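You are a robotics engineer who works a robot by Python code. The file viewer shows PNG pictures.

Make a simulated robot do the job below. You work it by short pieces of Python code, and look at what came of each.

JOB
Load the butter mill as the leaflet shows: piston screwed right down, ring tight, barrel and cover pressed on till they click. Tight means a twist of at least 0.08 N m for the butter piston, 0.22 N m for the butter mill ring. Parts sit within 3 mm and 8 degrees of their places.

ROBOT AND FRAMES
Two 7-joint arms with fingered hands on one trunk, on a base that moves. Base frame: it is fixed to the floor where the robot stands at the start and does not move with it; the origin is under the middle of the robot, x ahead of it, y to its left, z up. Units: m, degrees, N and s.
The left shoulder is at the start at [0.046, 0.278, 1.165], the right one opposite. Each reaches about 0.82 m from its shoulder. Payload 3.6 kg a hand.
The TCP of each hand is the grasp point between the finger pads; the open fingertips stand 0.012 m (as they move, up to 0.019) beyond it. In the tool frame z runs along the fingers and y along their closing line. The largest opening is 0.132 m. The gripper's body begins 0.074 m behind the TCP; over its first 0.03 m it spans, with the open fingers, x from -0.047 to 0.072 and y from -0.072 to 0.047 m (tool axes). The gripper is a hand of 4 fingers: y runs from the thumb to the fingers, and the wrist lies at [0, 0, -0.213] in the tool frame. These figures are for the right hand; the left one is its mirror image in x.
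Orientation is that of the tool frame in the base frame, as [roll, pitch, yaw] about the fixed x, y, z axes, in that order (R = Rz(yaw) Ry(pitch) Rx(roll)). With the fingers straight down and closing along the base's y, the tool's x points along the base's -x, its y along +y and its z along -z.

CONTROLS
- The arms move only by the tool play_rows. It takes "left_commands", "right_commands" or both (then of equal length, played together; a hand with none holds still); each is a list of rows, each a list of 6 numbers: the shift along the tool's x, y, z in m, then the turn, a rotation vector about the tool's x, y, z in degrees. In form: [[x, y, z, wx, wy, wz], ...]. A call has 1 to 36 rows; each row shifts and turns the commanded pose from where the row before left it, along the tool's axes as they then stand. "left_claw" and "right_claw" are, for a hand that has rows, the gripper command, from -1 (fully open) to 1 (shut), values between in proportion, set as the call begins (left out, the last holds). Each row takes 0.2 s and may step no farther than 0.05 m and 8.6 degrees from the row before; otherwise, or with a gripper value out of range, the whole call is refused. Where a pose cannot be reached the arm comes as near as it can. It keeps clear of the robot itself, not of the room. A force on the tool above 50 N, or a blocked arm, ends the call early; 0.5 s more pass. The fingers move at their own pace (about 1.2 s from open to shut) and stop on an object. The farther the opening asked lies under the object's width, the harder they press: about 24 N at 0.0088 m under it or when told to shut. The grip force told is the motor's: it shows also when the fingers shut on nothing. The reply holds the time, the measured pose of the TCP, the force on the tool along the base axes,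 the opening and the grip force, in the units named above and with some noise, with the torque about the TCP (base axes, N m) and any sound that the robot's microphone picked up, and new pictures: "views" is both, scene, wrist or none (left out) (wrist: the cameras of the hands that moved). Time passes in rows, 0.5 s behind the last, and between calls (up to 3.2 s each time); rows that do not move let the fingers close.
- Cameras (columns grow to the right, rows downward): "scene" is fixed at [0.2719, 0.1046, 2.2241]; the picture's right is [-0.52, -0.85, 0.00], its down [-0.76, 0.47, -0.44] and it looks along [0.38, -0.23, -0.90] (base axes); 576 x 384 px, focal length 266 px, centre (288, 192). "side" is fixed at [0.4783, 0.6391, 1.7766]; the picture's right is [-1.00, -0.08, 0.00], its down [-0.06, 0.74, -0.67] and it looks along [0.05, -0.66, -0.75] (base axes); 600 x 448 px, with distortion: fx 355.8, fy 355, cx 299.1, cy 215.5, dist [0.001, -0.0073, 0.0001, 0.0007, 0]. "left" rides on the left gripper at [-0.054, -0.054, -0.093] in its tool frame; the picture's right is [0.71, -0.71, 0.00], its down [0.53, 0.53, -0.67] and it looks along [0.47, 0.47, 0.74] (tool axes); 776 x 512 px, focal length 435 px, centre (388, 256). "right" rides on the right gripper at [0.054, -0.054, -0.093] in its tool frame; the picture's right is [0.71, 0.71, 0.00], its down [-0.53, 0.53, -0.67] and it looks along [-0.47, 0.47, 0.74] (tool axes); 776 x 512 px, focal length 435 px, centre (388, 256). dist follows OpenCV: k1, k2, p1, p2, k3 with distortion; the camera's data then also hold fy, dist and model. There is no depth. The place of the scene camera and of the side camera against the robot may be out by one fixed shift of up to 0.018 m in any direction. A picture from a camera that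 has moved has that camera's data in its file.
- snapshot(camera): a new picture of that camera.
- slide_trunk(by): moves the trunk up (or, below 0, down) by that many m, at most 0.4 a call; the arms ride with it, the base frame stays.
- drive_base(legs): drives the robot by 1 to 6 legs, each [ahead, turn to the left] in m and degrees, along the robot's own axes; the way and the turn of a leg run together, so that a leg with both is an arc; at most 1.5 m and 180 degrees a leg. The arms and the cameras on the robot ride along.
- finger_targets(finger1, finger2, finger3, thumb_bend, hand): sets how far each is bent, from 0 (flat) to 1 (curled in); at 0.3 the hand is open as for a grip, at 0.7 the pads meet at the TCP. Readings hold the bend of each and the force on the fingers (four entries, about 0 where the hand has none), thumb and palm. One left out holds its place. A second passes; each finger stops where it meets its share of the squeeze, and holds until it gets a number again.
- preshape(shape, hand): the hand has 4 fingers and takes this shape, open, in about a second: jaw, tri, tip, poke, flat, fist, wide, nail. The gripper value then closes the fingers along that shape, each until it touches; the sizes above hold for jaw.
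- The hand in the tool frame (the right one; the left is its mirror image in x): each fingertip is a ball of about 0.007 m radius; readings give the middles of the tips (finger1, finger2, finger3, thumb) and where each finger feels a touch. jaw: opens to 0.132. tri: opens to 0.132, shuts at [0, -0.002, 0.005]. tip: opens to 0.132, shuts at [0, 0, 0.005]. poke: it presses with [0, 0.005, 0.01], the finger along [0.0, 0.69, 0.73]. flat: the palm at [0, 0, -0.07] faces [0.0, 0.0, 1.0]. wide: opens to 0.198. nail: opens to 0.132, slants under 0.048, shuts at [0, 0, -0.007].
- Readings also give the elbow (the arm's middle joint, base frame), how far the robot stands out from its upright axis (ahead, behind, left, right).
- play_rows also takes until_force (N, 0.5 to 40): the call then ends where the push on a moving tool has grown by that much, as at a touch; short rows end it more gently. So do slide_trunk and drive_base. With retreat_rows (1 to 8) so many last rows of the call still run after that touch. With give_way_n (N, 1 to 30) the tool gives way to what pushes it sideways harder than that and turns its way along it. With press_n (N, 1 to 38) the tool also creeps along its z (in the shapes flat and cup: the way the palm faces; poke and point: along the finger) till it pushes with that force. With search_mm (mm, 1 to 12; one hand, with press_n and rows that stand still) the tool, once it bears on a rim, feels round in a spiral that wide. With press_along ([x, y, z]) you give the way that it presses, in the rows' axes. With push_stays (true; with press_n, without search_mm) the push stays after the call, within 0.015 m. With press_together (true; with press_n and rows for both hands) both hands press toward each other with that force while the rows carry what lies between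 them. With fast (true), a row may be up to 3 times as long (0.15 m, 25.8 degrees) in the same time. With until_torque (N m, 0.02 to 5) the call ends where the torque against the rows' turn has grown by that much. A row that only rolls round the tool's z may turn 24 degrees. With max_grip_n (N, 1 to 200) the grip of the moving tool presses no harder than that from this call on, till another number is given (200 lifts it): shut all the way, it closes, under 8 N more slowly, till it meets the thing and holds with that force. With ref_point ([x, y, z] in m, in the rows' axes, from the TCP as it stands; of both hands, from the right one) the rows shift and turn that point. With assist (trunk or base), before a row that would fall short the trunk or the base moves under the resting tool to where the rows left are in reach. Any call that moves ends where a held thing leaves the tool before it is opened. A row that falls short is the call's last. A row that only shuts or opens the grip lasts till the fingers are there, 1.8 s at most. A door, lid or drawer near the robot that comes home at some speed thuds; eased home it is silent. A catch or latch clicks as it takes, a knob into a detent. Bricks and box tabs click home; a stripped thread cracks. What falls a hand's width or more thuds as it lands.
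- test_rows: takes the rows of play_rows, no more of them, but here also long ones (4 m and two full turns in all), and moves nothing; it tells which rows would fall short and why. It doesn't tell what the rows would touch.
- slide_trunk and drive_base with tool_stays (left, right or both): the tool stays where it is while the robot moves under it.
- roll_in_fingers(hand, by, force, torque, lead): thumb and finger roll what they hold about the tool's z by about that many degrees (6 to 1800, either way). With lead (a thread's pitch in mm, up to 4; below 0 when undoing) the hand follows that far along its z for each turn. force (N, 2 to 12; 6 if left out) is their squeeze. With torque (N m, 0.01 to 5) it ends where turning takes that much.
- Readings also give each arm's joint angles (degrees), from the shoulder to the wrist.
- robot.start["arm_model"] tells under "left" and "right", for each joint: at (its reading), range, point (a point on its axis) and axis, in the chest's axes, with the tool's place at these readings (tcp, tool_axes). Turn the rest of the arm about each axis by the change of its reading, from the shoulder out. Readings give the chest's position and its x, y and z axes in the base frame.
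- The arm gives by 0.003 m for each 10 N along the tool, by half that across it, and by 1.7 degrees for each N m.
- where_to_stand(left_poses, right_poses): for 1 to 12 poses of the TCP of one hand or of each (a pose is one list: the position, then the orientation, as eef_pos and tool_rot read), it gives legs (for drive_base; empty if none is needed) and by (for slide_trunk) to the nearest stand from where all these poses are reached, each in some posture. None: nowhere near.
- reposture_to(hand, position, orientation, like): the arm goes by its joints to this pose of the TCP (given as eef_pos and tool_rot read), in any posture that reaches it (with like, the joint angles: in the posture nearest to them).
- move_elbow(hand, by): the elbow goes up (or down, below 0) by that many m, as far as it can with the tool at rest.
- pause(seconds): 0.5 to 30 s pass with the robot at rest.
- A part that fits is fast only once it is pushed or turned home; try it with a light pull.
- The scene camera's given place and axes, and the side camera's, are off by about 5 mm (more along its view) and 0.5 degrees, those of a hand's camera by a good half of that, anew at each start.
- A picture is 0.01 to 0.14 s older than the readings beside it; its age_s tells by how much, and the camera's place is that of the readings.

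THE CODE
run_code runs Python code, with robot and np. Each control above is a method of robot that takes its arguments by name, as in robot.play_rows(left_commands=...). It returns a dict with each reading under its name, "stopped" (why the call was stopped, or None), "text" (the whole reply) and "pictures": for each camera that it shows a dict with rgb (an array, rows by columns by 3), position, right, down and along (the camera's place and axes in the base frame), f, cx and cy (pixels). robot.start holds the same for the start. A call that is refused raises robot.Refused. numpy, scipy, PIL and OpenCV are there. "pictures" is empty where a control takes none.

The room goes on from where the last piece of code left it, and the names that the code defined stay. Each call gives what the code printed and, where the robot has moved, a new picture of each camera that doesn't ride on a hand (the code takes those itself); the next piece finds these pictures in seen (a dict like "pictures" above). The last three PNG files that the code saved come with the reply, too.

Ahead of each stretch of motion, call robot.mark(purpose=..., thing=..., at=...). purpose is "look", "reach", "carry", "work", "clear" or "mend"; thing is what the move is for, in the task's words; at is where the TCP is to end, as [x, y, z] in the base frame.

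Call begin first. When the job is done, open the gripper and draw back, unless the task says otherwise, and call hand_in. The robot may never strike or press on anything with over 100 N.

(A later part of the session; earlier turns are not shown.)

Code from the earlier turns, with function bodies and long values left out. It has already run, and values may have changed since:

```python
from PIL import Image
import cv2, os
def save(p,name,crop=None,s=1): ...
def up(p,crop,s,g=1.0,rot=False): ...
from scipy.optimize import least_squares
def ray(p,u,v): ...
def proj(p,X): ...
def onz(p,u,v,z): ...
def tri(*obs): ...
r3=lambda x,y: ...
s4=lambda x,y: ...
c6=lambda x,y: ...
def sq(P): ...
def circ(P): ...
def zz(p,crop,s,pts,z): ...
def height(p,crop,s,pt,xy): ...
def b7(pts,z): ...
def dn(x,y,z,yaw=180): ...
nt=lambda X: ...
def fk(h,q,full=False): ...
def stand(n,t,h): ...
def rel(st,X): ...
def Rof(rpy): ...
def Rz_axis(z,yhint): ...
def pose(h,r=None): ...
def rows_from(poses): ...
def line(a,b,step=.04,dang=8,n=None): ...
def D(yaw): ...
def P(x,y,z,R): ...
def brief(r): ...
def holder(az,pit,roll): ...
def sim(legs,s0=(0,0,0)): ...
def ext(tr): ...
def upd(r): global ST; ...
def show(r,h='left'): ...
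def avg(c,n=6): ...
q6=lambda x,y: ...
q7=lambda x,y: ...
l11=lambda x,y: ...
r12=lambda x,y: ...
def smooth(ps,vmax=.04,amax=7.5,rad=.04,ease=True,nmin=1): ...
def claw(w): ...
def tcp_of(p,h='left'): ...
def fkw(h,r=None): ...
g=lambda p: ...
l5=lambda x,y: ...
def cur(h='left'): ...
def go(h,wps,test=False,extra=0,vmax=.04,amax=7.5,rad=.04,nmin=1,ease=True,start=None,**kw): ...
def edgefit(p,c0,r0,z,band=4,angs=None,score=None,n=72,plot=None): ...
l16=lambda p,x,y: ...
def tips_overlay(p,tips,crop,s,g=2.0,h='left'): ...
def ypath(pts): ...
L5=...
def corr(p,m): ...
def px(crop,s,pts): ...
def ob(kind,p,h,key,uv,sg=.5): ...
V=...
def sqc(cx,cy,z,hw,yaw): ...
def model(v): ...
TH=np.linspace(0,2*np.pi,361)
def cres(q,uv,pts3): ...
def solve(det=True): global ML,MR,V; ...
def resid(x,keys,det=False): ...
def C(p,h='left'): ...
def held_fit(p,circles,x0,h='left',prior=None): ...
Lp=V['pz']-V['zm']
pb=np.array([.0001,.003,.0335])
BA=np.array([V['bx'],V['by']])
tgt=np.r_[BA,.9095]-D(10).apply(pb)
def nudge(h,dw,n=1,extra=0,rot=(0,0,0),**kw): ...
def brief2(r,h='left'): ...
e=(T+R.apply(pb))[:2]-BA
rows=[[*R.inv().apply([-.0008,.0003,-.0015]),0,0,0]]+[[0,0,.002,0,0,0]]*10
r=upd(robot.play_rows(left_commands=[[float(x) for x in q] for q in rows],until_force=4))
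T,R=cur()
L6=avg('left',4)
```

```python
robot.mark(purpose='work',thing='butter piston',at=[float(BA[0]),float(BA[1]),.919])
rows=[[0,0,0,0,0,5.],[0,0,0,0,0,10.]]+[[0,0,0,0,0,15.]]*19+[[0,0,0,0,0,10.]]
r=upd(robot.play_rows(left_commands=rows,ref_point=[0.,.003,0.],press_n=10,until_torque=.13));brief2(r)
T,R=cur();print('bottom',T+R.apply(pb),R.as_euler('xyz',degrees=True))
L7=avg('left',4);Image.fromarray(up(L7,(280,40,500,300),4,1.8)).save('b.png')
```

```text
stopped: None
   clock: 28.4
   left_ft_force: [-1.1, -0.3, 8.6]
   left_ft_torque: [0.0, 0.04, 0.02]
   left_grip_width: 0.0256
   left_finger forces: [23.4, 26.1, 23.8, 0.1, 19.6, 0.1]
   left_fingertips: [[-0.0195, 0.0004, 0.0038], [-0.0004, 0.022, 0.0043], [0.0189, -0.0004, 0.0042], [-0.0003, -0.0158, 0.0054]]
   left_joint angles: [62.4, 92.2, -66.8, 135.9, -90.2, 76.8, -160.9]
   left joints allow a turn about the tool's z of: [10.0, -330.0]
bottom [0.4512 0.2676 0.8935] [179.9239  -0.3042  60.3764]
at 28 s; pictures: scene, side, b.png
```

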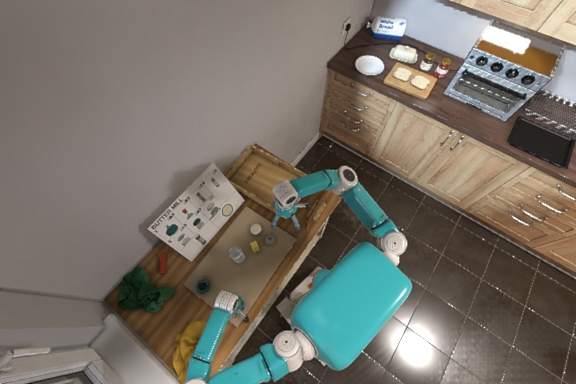

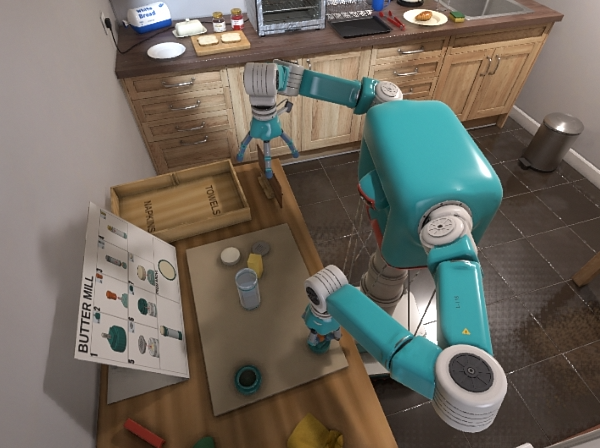

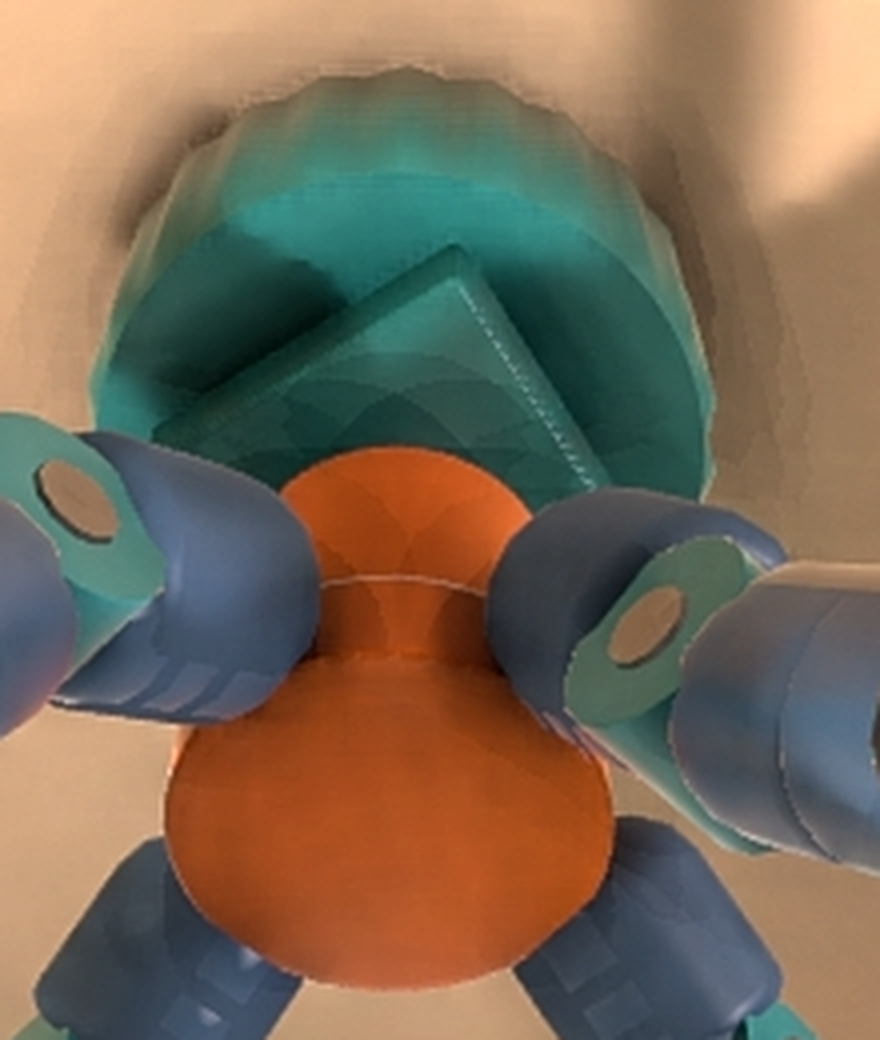

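```python
def boss_from(p,edges,corner=None,crop=(280,40),s=4):
    q=C(p);out=[]
    for a,b in edges:
        A,B=zz(q,crop,s,[a,b],V['zboss']);d=B-A;out.append(round(np.degrees(np.arctan2(d[1],d[0]))%90,1))
    print('yaws',out,'corner',zz(q,crop,s,[corner],V['zboss']) if corner else None)
boss_from(L6,[((228,316),(606,353)),((606,353),(587,485))],(606,353))
boss_from(L7,[((460,285),(190,440)),((460,285),(595,490))],(460,285))
print(sqc(V['bx'],V['by'],V['zboss'],V['hw'],V['byaw']))
def base_fit(p,uv):
    print(circ([onz(C(p),u,v,V['zsh']) for u,v in uv]))
base_fit(L7,px((280,40),4,[(115,345),(220,222),(300,185),(400,172),(500,190),(590,240),(670,330),(712,420)]))
base_fit(L6,px((280,40),4,[(130,310),(220,215),(300,173),(400,160),(500,178),(600,235),(690,350)]))
Image.fromarray(up(L5,(365,95,405,160),16,1.3)).save('a.png')
Image.fromarray(up(seen['side'],(290,310,350,365),14,1.5)).save('b.png')
```

```text
yaws [np.float64(49.1), np.float64(51.0)] corner [array([0.4493, 0.2908, 0.8847])]
yaws [np.float64(46.3), np.float64(48.2)] corner [array([0.4281, 0.2665, 0.8847])]
[[0.4506 0.2926 0.8847]
 [0.4287 0.2679 0.8847]
 [0.4534 0.246  0.8847]
 [0.4752 0.2707 0.8847]]
(array([0.4512, 0.2673]), np.float64(57.3), array([-0.2,  0.1,  0.2,  0.2,  0. , -0.3, -0.4,  0.5]))
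(array([0.4514, 0.2679]), np.float64(56.3), array([-0. , -0.1,  0.2,  0.1, -0. , -0.3,  0.2]))
at 28 s; pictures: a.png, b.png
```

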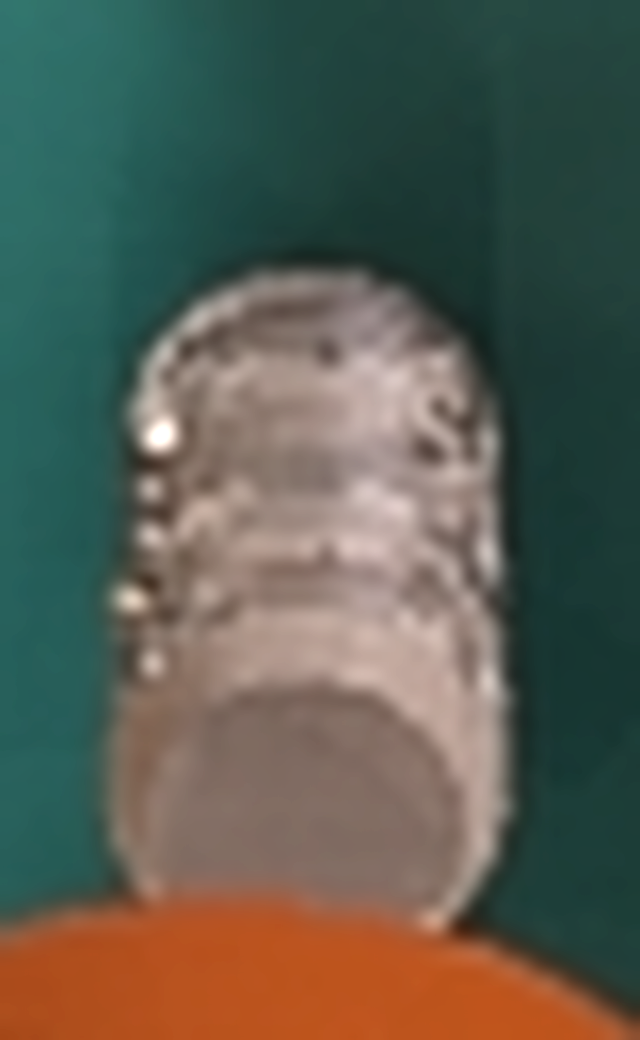

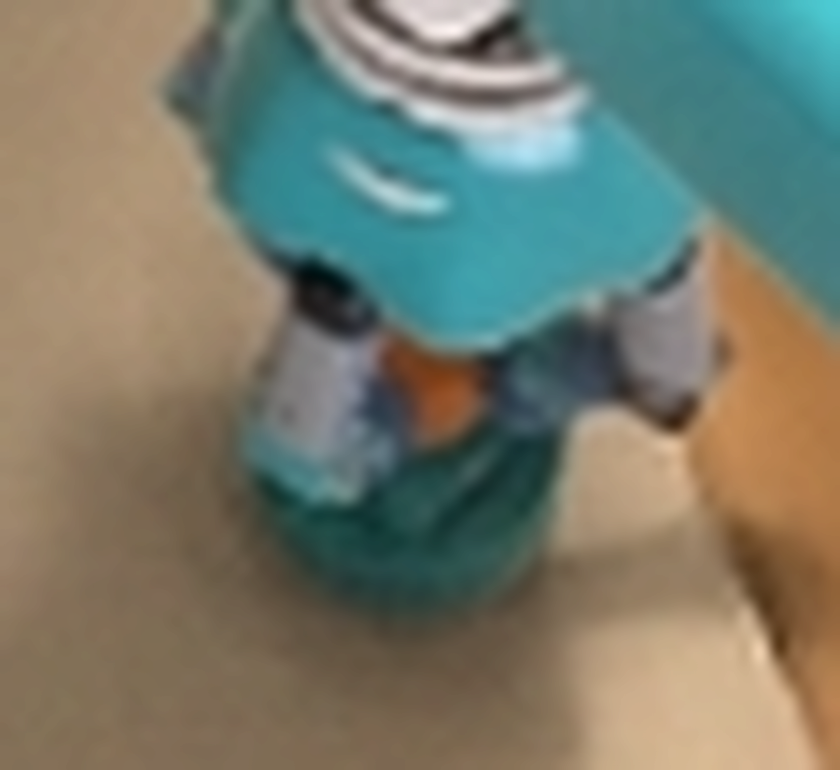

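```python
BA=np.array([.4513,.2676])
T0,R0_=cur();print(T0)
r=upd(robot.play_rows(left_commands=[[0.]*6],left_claw=claw(.046)));T,R=cur();print(T,r['left_ft_force'],r['left_grip_width'])
d=R.inv().apply(np.r_[BA,.9265]-T)
rows=[[*map(float,d),0,0,-8.]]+[[0,0,0,0,0,-23.]]*13+[[0,0,0,0,0,-16.]]
r=upd(robot.play_rows(left_commands=rows));brief2(r)
T,R=cur();print(T,R.as_euler('xyz',degrees=True))
L8=avg('left',4);Image.fromarray(up(L8,(280,40,500,300),4,1.8)).save('b.png')
```

```text
[0.4484 0.2688 0.927 ]
[0.4495 0.2692 0.9257] [-0.1, -0.5, 0.2] 0.0468
stopped: None
   clock: 34.0
   left_ft_force: [0.1, -0.7, -0.1]
   left_ft_torque: [-0.02, 0.01, -0.01]
   left_grip_width: 0.0457
   left_finger forces: [0.0, 0.1, 0.0, 0.0, 0.1, 0.0]
   left_fingertips: [[-0.0304, -0.0002, 0.0046], [0.0, 0.0307, 0.0048], [0.0299, 0.0003, 0.0055], [0.0001, -0.0304, 0.0058]]
   left_joint angles: [61.1, 91.1, -65.7, 135.5, -90.5, 77.6, 162.2]
   left joints allow a turn about the tool's z of: [330.0, -10.0]
[0.45   0.2682 0.9246] [-179.8394    0.0314   23.0256]
at 34 s; pictures: scene, side, b.png
```

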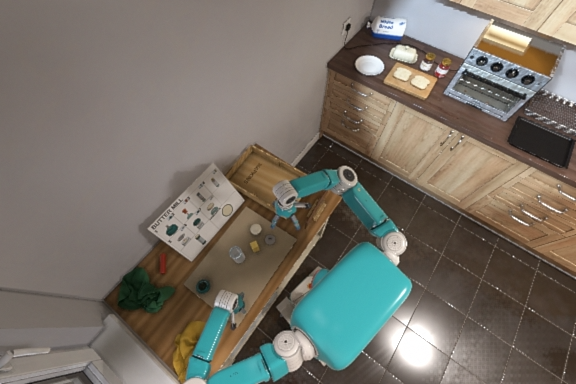

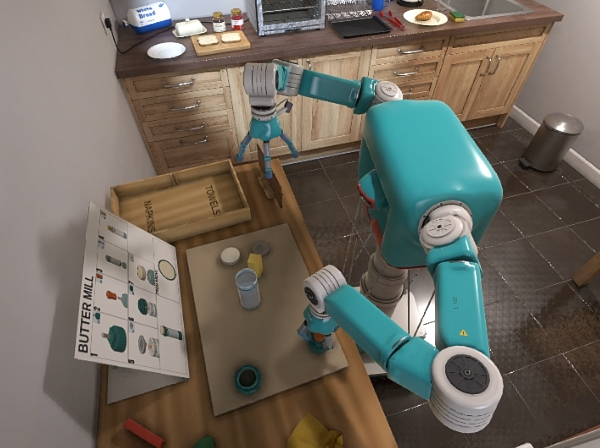

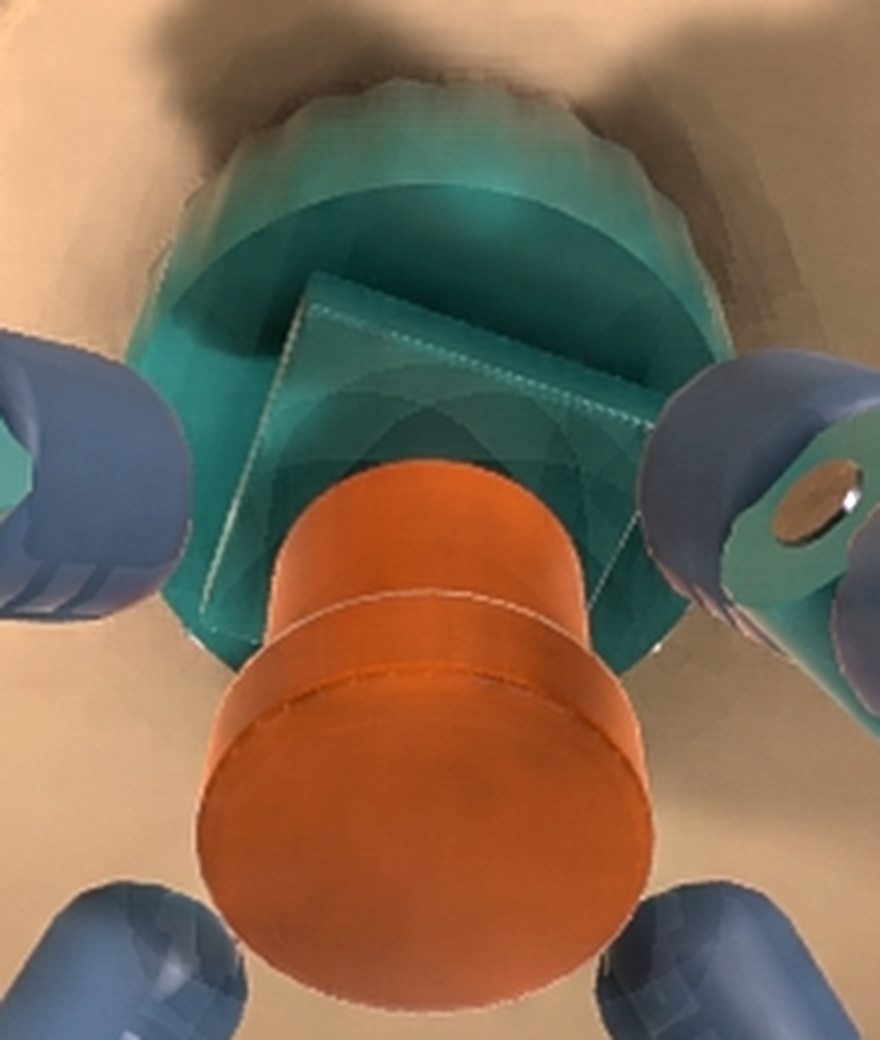

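```python
def snap_edges(p,pts3,band=4,minmag=3):
    """for 3D curve samples (N,3) closed or open, search image edges along the normal; return uv found"""
    img=cv2.GaussianBlur(p['rgb'].astype(np.float32),(0,0),.5);U=proj(p,pts3);t=np.gradient(U,axis=0);t/=np.linalg.norm(t,axis=1)[:,None];nn=np.c_[-t[:,1],t[:,0]]
    ss=np.linspace(-band,band,8*band+1);out=[]
    for u,n,tt in zip(U,nn,t):
        acc=0
        for o in (-1,0,1):
            uv=(u+o*tt+ss[:,None]*n-.5).astype(np.float32);acc=acc+cv2.remap(img,uv[None,:,0],uv[None,:,1],cv2.INTER_CUBIC)[0]/3
        gr=np.linalg.norm(np.gradient(acc,ss,axis=0),axis=1);i=gr.argmax()
        if 0<i<len(ss)-1 and gr[i]>minmag: out.append(u+ss[i]*n)
    return np.array(out)
def arc(q,c,r,a0,a1,n=12):
    """horizontal arc; angles measured from the direction towards the camera"""
    b=np.arctan2(q['position'][1]-c[1],q['position'][0]-c[0]);a=b+np.radians(np.linspace(a0,a1,n))
    return np.c_[c[0]+r*np.cos(a),c[1]+r*np.sin(a),np.full(n,c[2])]
def fullc(c,r): return np.c_[c[0]+r*np.cos(TH),c[1]+r*np.sin(TH),np.full(361,c[2])]
def piston_state(p,z0,draw=None):
    q=C(p);x=np.array([BA[0],BA[1],z0])
    for band in (7,3,2):
        cs=lambda x:[((x[0],x[1],V['zsh']),.0283,(-50,50)),((x[0],x[1],x[2]),V['pr2'],(-35,35)),((x[0],x[1],x[2]+Lp),V['pr'],(100,260))]
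        E=[snap_edges(q,arc(q,c,r_,*a),band) for c,r_,a in cs(x)]
        f=lambda x:np.concatenate([cres(q,e,fullc(c,r_)) for e,(c,r_,a) in zip(E,cs(x)) if len(e)])
        s=least_squares(f,x,loss='soft_l1',f_scale=.5,x_scale=.001);x=s.x
    print('axis',x[:2],'gap to boss mm',round(1000*(x[2]-V['zboss']),2),'rms',np.std(s.fun).round(2),[len(e) for e in E]);return x
x=piston_state(L8,.894)
boss_from(L8,[((308,303),(650,425)),((308,303),(203,615))],(308,303))
r=upd(robot.play_rows(left_commands=[[0.]*6],left_claw=1.0));print(r['left_fingertips'],r['left_ft_force'])
ft=np.array(r['left_fingertips']);rp=[float((ft[0,0]+ft[2,0])/2),float((ft[1,1]+ft[3,1])/2),0.];print(rp)
rows=[[0,0,0,0,0,8.]]+[[0,0,0,0,0,18.]]*17+[[0,0,0,0,0,10.]]
z0=cur()[0][2]
r=upd(robot.play_rows(left_commands=rows,ref_point=rp,press_n=10,until_torque=.13));brief2(r)
T,R=cur();print(T,R.as_euler('xyz',degrees=True),'sank',z0-T[2])
L9=avg('left',4);Image.fromarray(up(L9,(280,40,500,300),4,1.8)).save('b.png')
```

```text
axis [0.4517 0.2681] gap to boss mm 9.61 rms 0.22 [12, 12, 12]
yaws [np.float64(47.4), np.float64(47.6)] corner [array([0.4281, 0.2672, 0.8847])]
[[-0.019, 0.0, 0.0056], [0.0001, 0.0215, 0.0044], [0.0201, 0.0002, 0.0054], [-0.0006, -0.0189, 0.0052]] [-1.1, -0.9, -0.1]
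[0.0005500000000000001, 0.001299999999999999, 0.0]
stopped: None
   clock: 39.6
   left_ft_force: [0.8, 3.7, 8.1]
   left_ft_torque: [-0.04, -0.01, 0.03]
   left_grip_width: 0.0245
   left_finger forces: [20.3, 21.5, 21.8, 0.0, 22.2, 0.0]
   left_fingertips: [[-0.0162, -0.0007, 0.0027], [-0.0005, 0.0173, 0.0035], [0.0159, -0.0001, 0.0037], [0.0005, -0.0142, 0.0038]]
   left_joint angles: [54.9, 89.5, -61.2, 135.3, -93.7, 78.1, -161.7]
   left joints allow a turn about the tool's z of: [10.0, -330.0]
[0.4509 0.2679 0.9105] [179.8718  -0.4504  58.5465] sank 0.012423136599742701
at 40 s; pictures: scene, side, b.png
```

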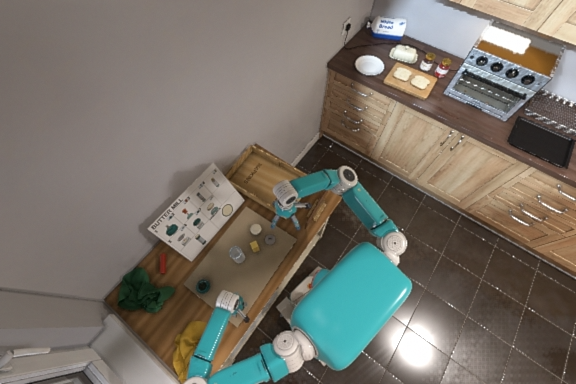

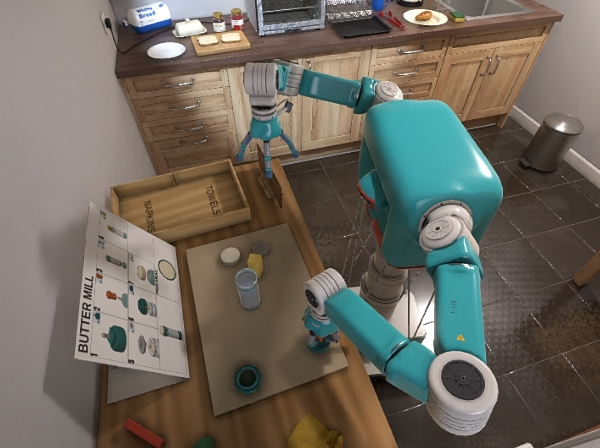

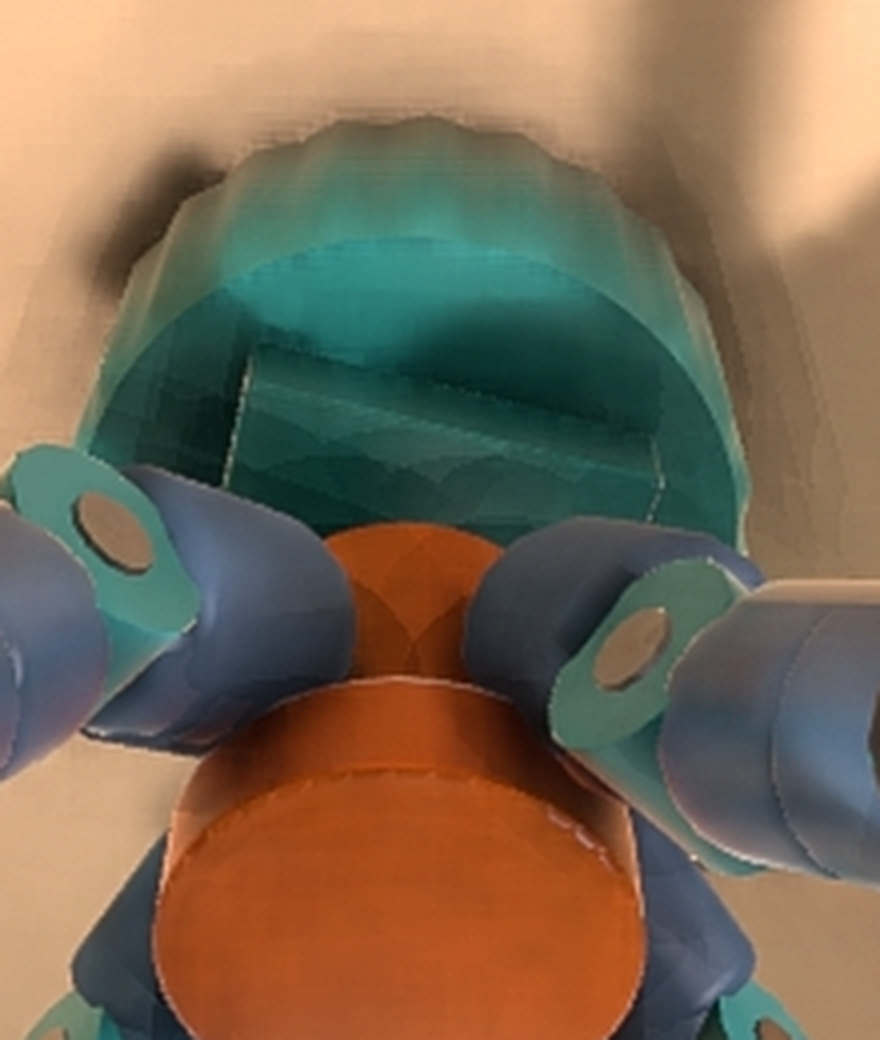

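```python
def piston_state2(p,z0):
    q=C(p);x=np.array([BA[0],BA[1],z0])
    for band in (7,3,2):
        cs=lambda x:[((x[0],x[1],V['zsh']),.0283,(-50,50)),((x[0],x[1],x[2]),V['pr2'],(-25,25)),((x[0],x[1],x[2]+Lp),V['pr'],(150,210))]
        E=[snap_edges(q,arc(q,c,r_,*a),band) for c,r_,a in cs(x)]
        f=lambda x:np.concatenate([cres(q,e,fullc(c,r_)) for e,(c,r_,a) in zip(E,cs(x)) if len(e)])
        s=least_squares(f,x,loss='soft_l1',f_scale=.5,x_scale=.001);x=s.x
    print('axis',x[:2],'gap to boss mm',round(1000*(x[2]-V['zboss']),2),'rms',np.std(s.fun).round(2),[len(e) for e in E]);return x
for z in (.889,.892): piston_state2(L9,z)
piston_state2(L7,.894);piston_state2(L6,.8945)
boss_from(L9,[((248,378),(660,482)),((248,378),(226,485))],(248,378))
save(L9,'a.png',s=1.6)
```

```text
axis [0.4519 0.267 ] gap to boss mm 6.73 rms 0.34 [12, 12, 12]
axis [0.4519 0.267 ] gap to boss mm 6.69 rms 0.35 [12, 12, 12]
axis [0.4508 0.2673] gap to boss mm 9.59 rms 0.22 [12, 12, 12]
axis [0.4515 0.2676] gap to boss mm 11.08 rms 0.28 [12, 12, 12]
yaws [np.float64(88.1), np.float64(88.8)] corner [array([0.4343, 0.2508, 0.8847])]
at 40 s; pictures: a.png
```

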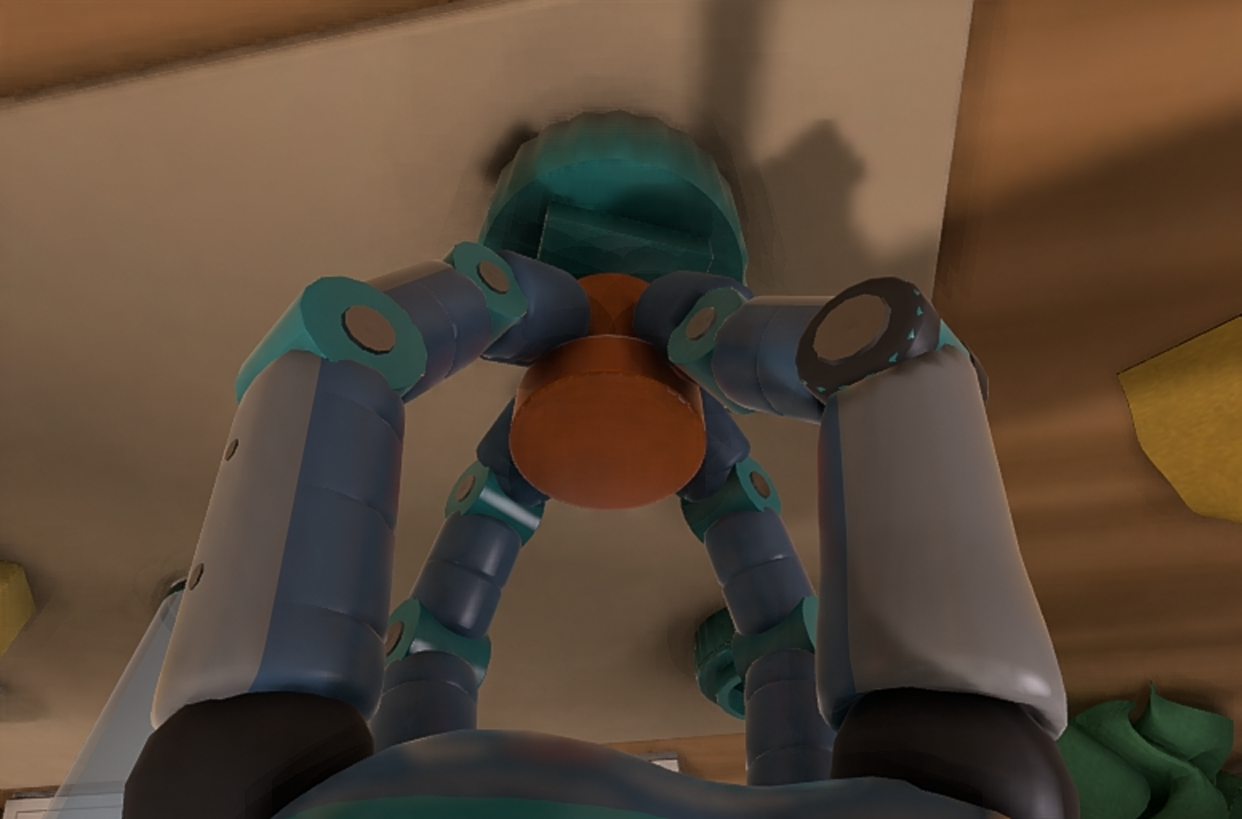

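```python
def windback(xy,z,w,deg=324):
    r=upd(robot.play_rows(left_commands=[[0.]*6],left_claw=claw(w)));T,R=cur()
    d=R.inv().apply(np.r_[xy,z]-T)
    up_=R.inv()*D(R.as_euler('xyz',degrees=True)[2]); lv=np.degrees(up_.as_rotvec())*.5
    n=int(np.ceil((deg-8-12)/23.5));rows=[[*map(float,d),float(lv[0]),float(lv[1]),-8.]]+[[0,0,0,0,0,-(deg-20)/n]]*n+[[0,0,0,0,0,-12.]]
    r=upd(robot.play_rows(left_commands=rows));T,R=cur();print('wound back',T,R.as_euler('xyz',degrees=True),r['left_joint angles'][6]);return r
def stroke(deg,press,tq,step=18.):
    r=upd(robot.play_rows(left_commands=[[0.]*6],left_claw=1.0));print(r['left_fingertips'],r['left_ft_force'])
    ft=np.array(r['left_fingertips']);rp=[float((ft[0,0]+ft[2,0])/2),float((ft[1,1]+ft[3,1])/2),0.]
    n=int(np.ceil((deg-16)/step));rows=[[0.]*6]*2+[[0,0,0,0,0,8.]]+[[0,0,0,0,0,(deg-16)/n]]*n+[[0,0,0,0,0,8.]]
    z0=cur()[0][2]
    r=upd(robot.play_rows(left_commands=rows,ref_point=rp,press_n=press,until_torque=tq));brief2(r)
    T,R=cur();print(T,R.as_euler('xyz',degrees=True),'sank',z0-T[2]);return r
BA=np.array([.4517,.2673])
windback(BA,.911,.046)
L10=avg('left',4);x=piston_state(L10,.8914)
Image.fromarray(up(L10,(280,40,500,330),3.5,1.8)).save('a.png')
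stroke(324,14,.13)
L11=avg('left',4);piston_state2(L11,.888);Image.fromarray(up(L11,(280,40,500,330),3.5,1.8)).save('b.png')
```

```text
wound back [0.4498 0.268  0.9051] [179.8873   0.0558  23.0971] 162.4
axis [0.4516 0.2687] gap to boss mm 6.53 rms 0.46 [10, 12, 12]
[[-0.0162, 0.0001, 0.0049], [0.0002, 0.0183, 0.0048], [0.0173, 0.0009, 0.0052], [0.0002, -0.0161, 0.0046]] [0.0, -0.2, 0.7]
stopped: None
   clock: 51.4
   left_ft_force: [-1.0, 1.3, 12.8]
   left_ft_torque: [0.04, 0.06, 0.02]
   left_grip_width: 0.0215
   left_finger forces: [22.2, 22.8, 22.9, 0.1, 25.5, 0.0]
   left_fingertips: [[-0.0158, -0.0002, 0.0042], [-0.0002, 0.0182, 0.0045], [0.0161, 0.0004, 0.004], [0.0001, -0.0136, 0.0042]]
   left_joint angles: [49.4, 87.4, -57.4, 134.5, -96.3, 78.8, -160.9]
   left joints allow a turn about the tool's z of: [10.0, -330.0]
[0.4503 0.268  0.9001] [179.8761  -0.2466  59.463 ] sank 0.004924555048785084
axis [0.4516 0.267 ] gap to boss mm 4.41 rms 0.39 [12, 10, 12]
at 51 s; pictures: scene, side, a.png, b.png
```

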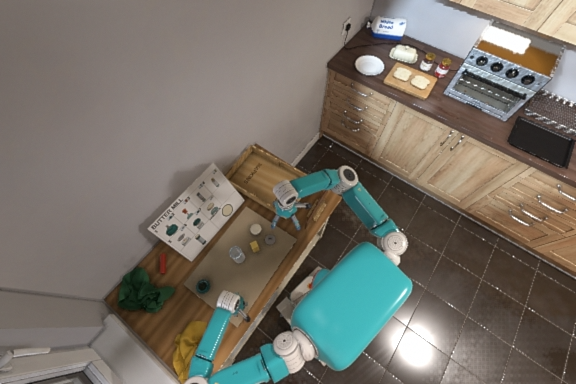

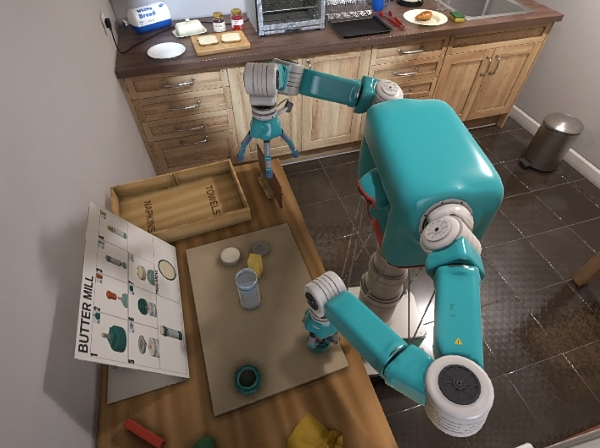

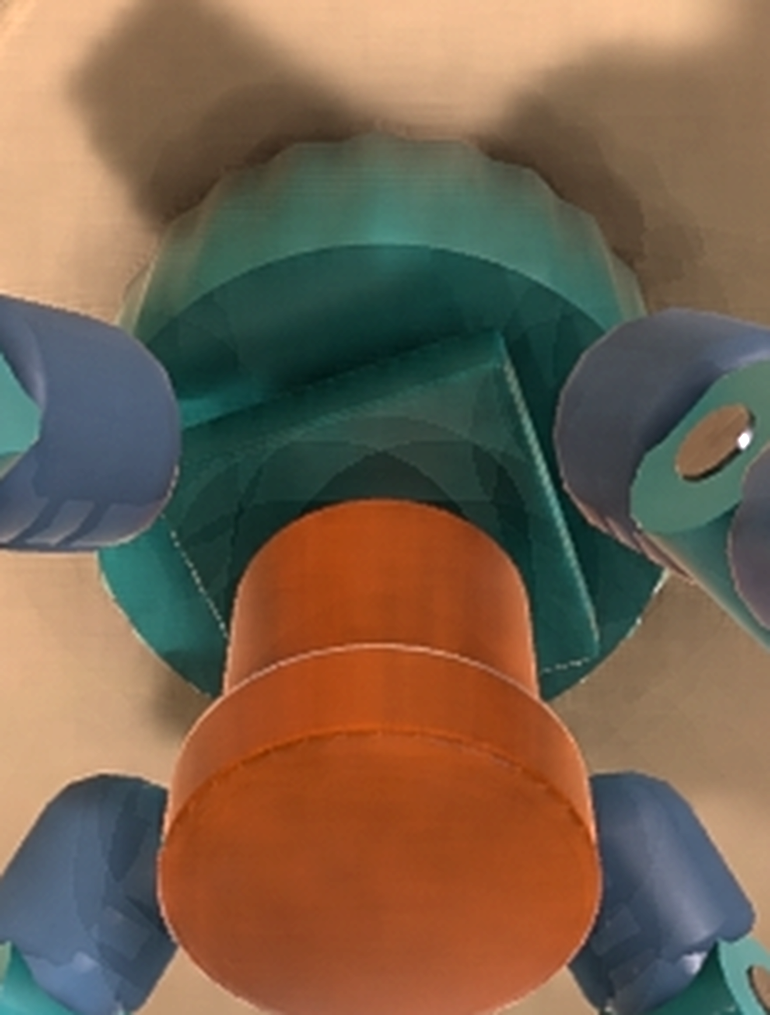

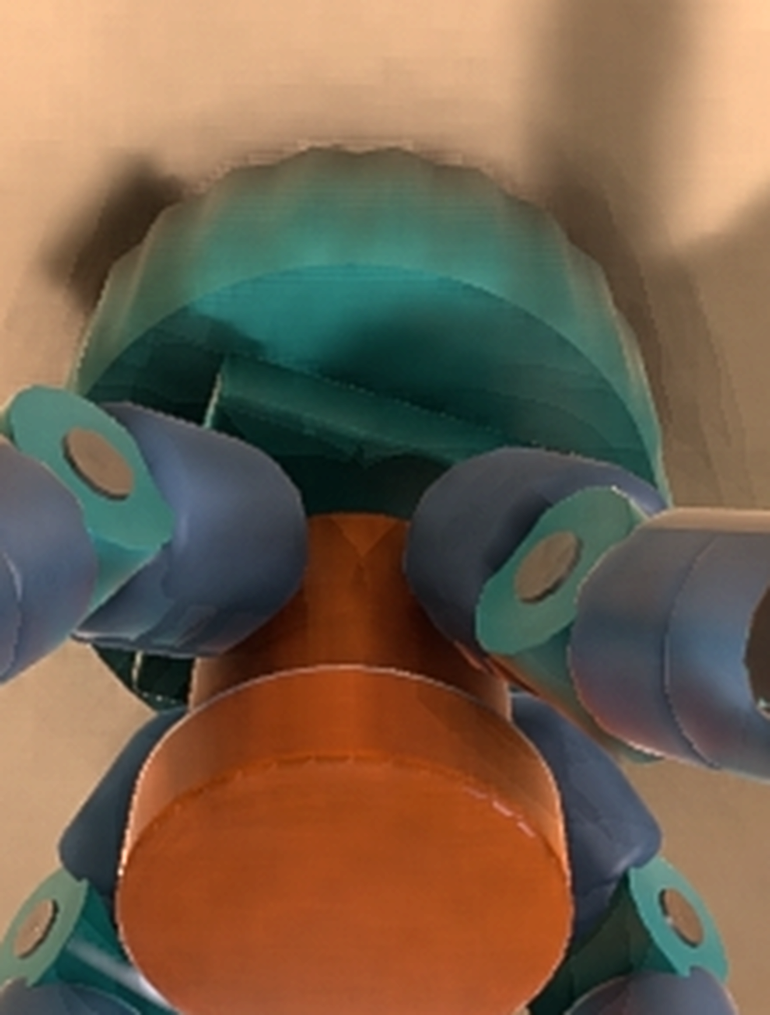

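```python
def windback(xy,z,w,deg=324):
    Ta=cur()[0]
    r=upd(robot.play_rows(left_commands=[[0.]*6],left_claw=claw(w)));T,R=cur();print('held',Ta,'opened',T,r['left_ft_force'])
    d=R.inv().apply(np.r_[xy,z]-T)
    up_=R.inv()*D(R.as_euler('xyz',degrees=True)[2]); lv=np.degrees(up_.as_rotvec())*.5
    n=int(np.ceil((deg-8-12)/23.5));rows=[[*map(float,d),float(lv[0]),float(lv[1]),-8.]]+[[0,0,0,0,0,-(deg-20)/n]]*n+[[0,0,0,0,0,-12.]]
    r=upd(robot.play_rows(left_commands=rows));T,R=cur();print('wound back',T,R.as_euler('xyz',degrees=True),r['left_joint angles'][6],r['left_elbow']);return r
boss_from(L11,[((222,385),(440,462))],(222,385),s=3.5)
windback(BA+[.0005,0],.909,.046)
L12=avg('left',4);x=piston_state(L12,.889)
Image.fromarray(up(L12,(280,40,500,330),3.5,1.8)).save('a.png')
T,R=cur()
if .9035<T[2]<.912:
    stroke(324,16,.13)
    L13=avg('left',4);piston_state2(L13,.887);Image.fromarray(up(L13,(280,40,500,330),3.5,1.8)).save('b.png')
```

```text
yaws [np.float64(82.7)] corner [array([0.4331, 0.2517, 0.8847])]
held [0.4503 0.268  0.9001] opened [0.4512 0.2667 0.8998] [-0.2, 0.2, -0.4]
wound back [0.4507 0.2651 0.9037] [179.9611   0.4048  23.0911] 162.2 [0.2419, 0.4626, 1.1584]
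axis [0.4527 0.2646] gap to boss mm 4.59 rms 0.31 [10, 12, 12]
[[-0.0141, -0.0006, 0.0049], [-0.0008, 0.0161, 0.0049], [0.0203, 0.0002, 0.0062], [-0.0002, -0.0169, 0.0049]] [-0.7, -0.9, 0.4]
stopped: None
   clock: 63.3
   left_ft_force: [-3.8, -0.2, 16.3]
   left_ft_torque: [0.02, -0.02, 0.02]
   left_grip_width: 0.022
   left_finger forces: [19.3, 26.1, 27.0, 0.1, 27.5, 0.0]
   left_fingertips: [[-0.0125, 0.0001, 0.0039], [-0.0002, 0.0151, 0.0031], [0.0182, -0.0001, 0.0044], [-0.0002, -0.0158, 0.0043]]
   left_joint angles: [47.2, 85.6, -55.3, 133.6, -97.2, 80.1, -161.3]
   left joints allow a turn about the tool's z of: [10.0, -330.0]
[0.4532 0.2648 0.8973] [179.9997  -0.0535  58.9757] sank 0.005572666243294999
axis [0.4541 0.2678] gap to boss mm 1.07 rms 0.56 [11, 8, 12]
at 63 s; pictures: scene, side, a.png, b.png
```

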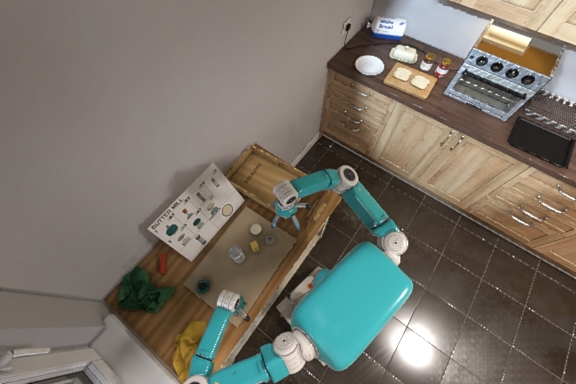

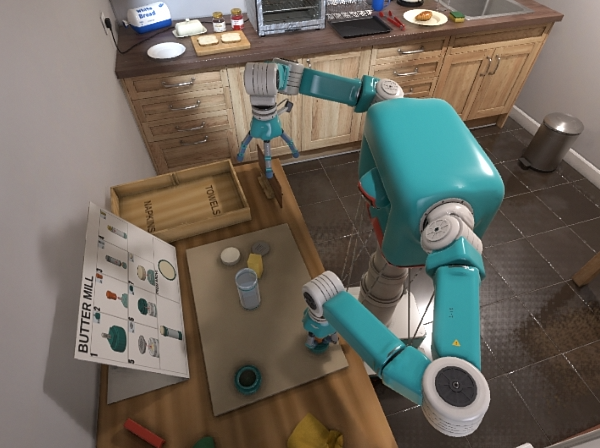

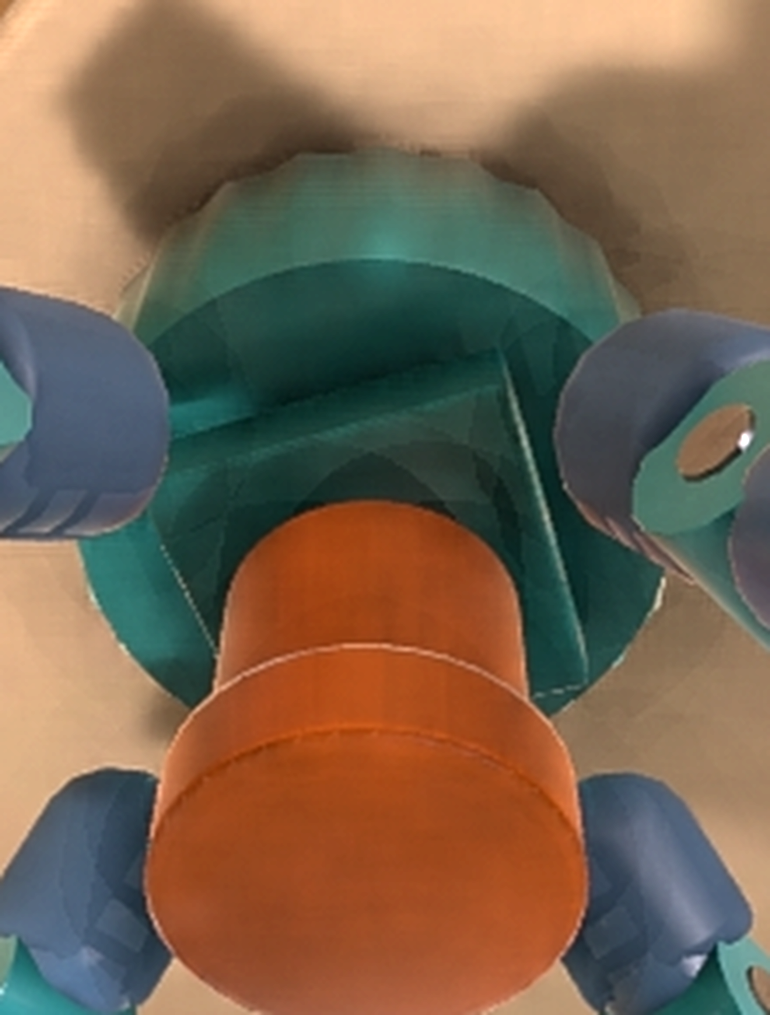

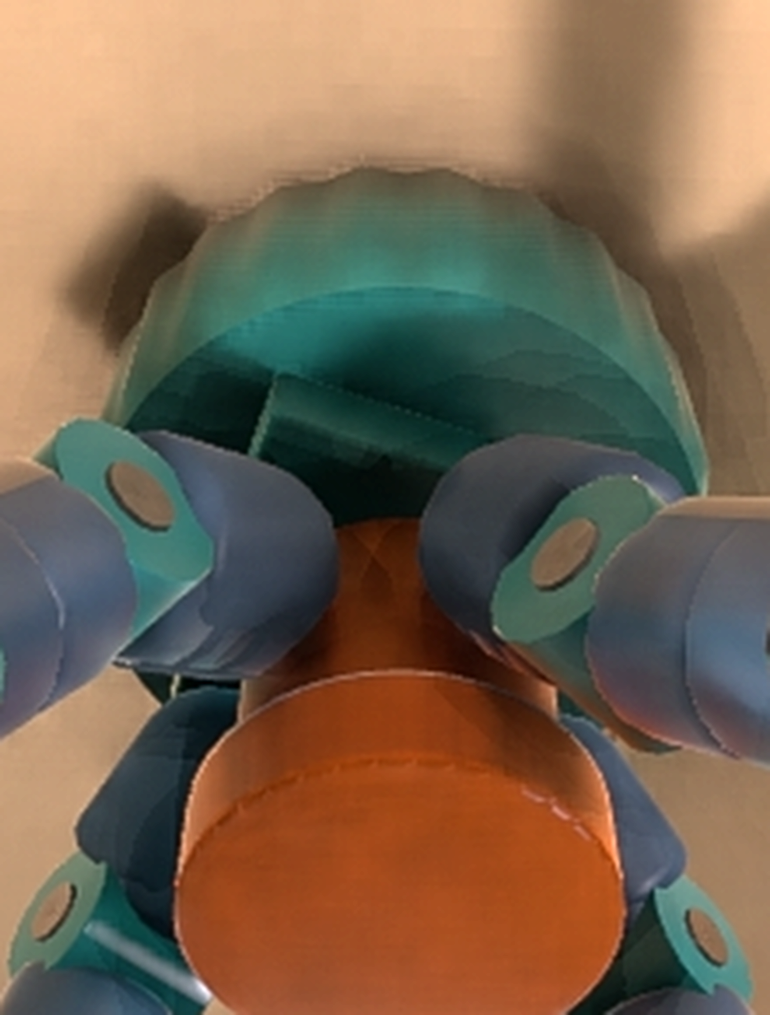

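```python
BA=np.array([.4541,.2678])
windback(BA,.906+.005,.048)
L14=avg('left',4);x=piston_state(L14,.8862)
Image.fromarray(up(L14,(280,40,500,330),3.5,1.8)).save('a.png')
T,R=cur()
if .9035<T[2]<.910:
    stroke(260,14,.13,step=8)
    L15=avg('left',4);piston_state2(L15,.885);Image.fromarray(up(L15,(280,40,500,330),3.5,1.8)).save('b.png')
```

```text
held [0.4532 0.2648 0.8973] opened [0.4536 0.265  0.8978] [0.3, -0.2, 0.5]
wound back [0.4539 0.2677 0.9038] [-179.9946    0.4489   22.9485] 161.0 [0.2395, 0.4621, 1.146]
axis [0.4563 0.2671] gap to boss mm 1.54 rms 0.38 [10, 12, 12]
[[-0.0135, -0.0001, 0.0038], [-0.0001, 0.0181, 0.0039], [0.0195, 0.0003, 0.0049], [0.0002, -0.0154, 0.0035]] [-0.4, 0.7, 0.4]
stopped: stopped in row 29 (left hand): the torque grew by the amount asked; the commanded pose is now the measured one
   clock: 77.5
   left_ft_force: [-0.9, 0.2, 2.5]
   left_ft_torque: [0.03, 0.03, 0.0]
   left_grip_width: 0.0236
   left_finger forces: [17.7, 25.9, 25.4, 0.0, 19.5, 0.0]
   left_fingertips: [[-0.0132, -0.0001, 0.0036], [0.0, 0.0185, 0.0027], [0.0191, -0.0002, 0.0045], [0.0001, -0.0126, 0.0033]]
   left_joint angles: [43.8, 83.3, -49.7, 132.3, -97.5, 83.3, -44.8]
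   left joints allow a turn about the tool's z of: [120.0, -220.0]
   stopped in row 29 (left hand): the torque grew by the amount asked; the commanded pose is now the measured one
[0.4598 0.2652 0.9   ] [179.8961   0.1835 176.1788] sank 0.004308510839878488
axis [0.4568 0.2675] gap to boss mm -0.15 rms 0.35 [12, 7, 12]
at 78 s; pictures: scene, side, a.png, b.png
```

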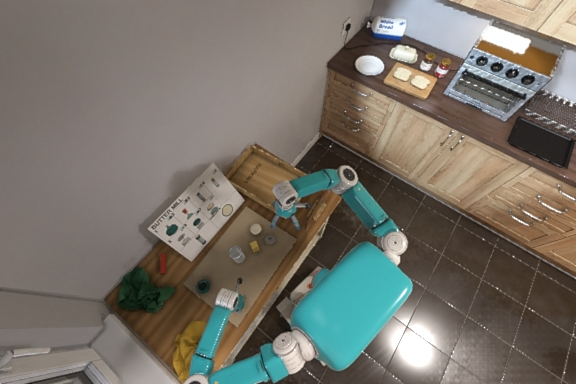

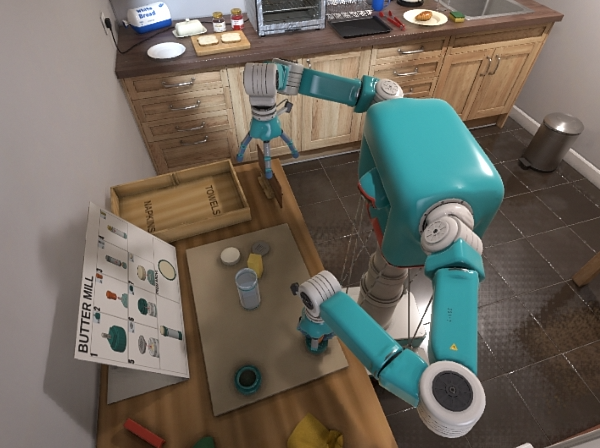

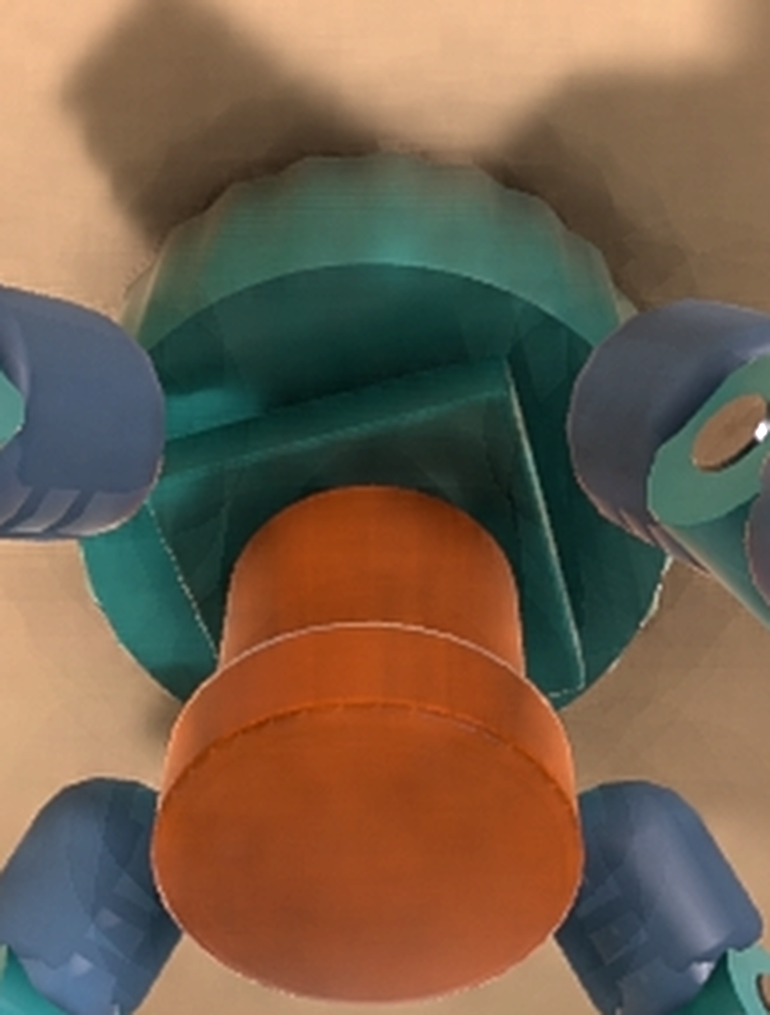

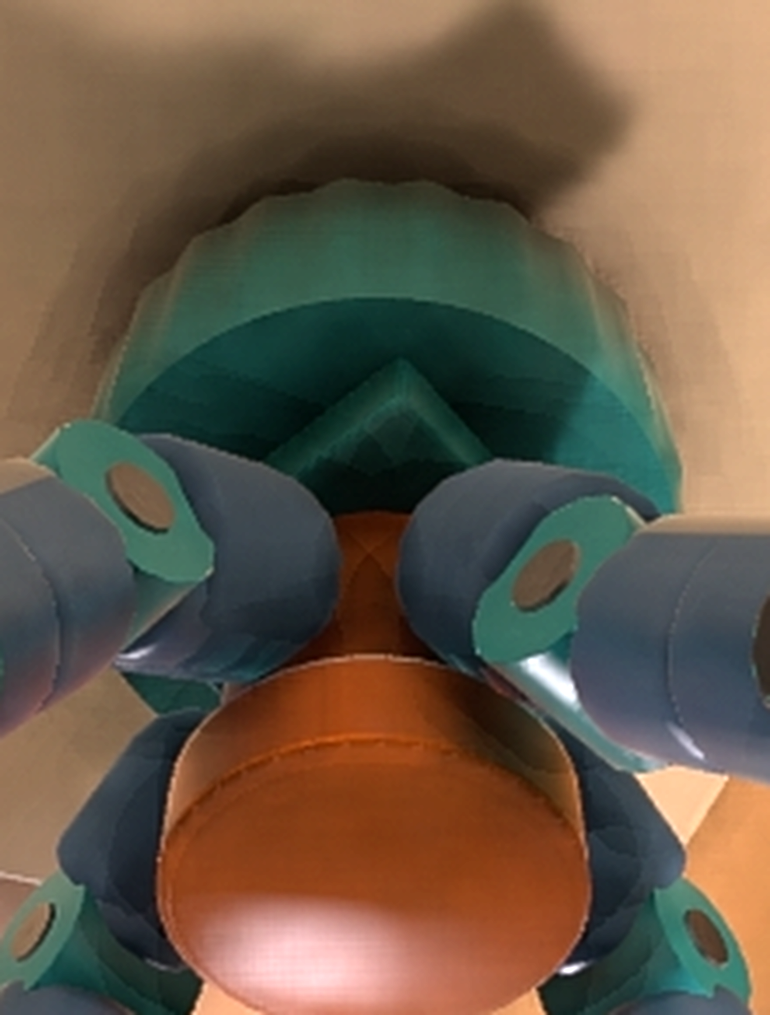

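```python
boss_from(L14,[((510,392),(180,470)),((510,392),(583,680))],(510,392),s=3.5)
boss_from(L15,[((402,395),(300,470)),((402,395),(465,460))],(402,395),s=3.5)
y0=cur()[1].as_euler('xyz',degrees=True)[2]
r=upd(robot.play_rows(left_commands=[[0.]*6]*3+[[0,0,0,0,0,1.5]]*12,ref_point=[.003,.003,0.],press_n=14,until_torque=.13));brief2(r)
T,R=cur();print(T,'turned',y0-R.as_euler('xyz',degrees=True)[2])
L16=avg('left',4);piston_state2(L16,.885);Image.fromarray(up(L16,(280,40,500,330),3.5,1.8)).save('b.png')
```

```text
yaws [np.float64(83.1), np.float64(83.9)] corner [array([0.4414, 0.2854, 0.8847])]
yaws [np.float64(80.7), np.float64(82.8)] corner [array([0.4708, 0.2484, 0.8847])]
stopped: stopped in row 7 (left hand): the torque grew by the amount asked; the commanded pose is now the measured one
   clock: 79.3
   left_ft_force: [0.1, 0.8, 3.0]
   left_ft_torque: [0.01, 0.06, -0.02]
   left_grip_width: 0.023
   left_finger forces: [16.6, 26.2, 25.3, 0.1, 19.2, 0.1]
   left_fingertips: [[-0.0132, -0.0001, 0.0036], [0.0, 0.0185, 0.0027], [0.0191, -0.0002, 0.0045], [0.0001, -0.0126, 0.0033]]
   left_joint angles: [43.7, 83.3, -49.7, 132.4, -97.7, 83.1, -47.7]
   left joints allow a turn about the tool's z of: [120.0, -220.0]
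   stopped in row 7 (left hand): the torque grew by the amount asked; the commanded pose is now the measured one
[0.4602 0.266  0.9011] turned 2.8861045433105232
axis [0.4571 0.2687] gap to boss mm 0.54 rms 0.36 [12, 9, 12]
at 79 s; pictures: scene, side, b.png
```

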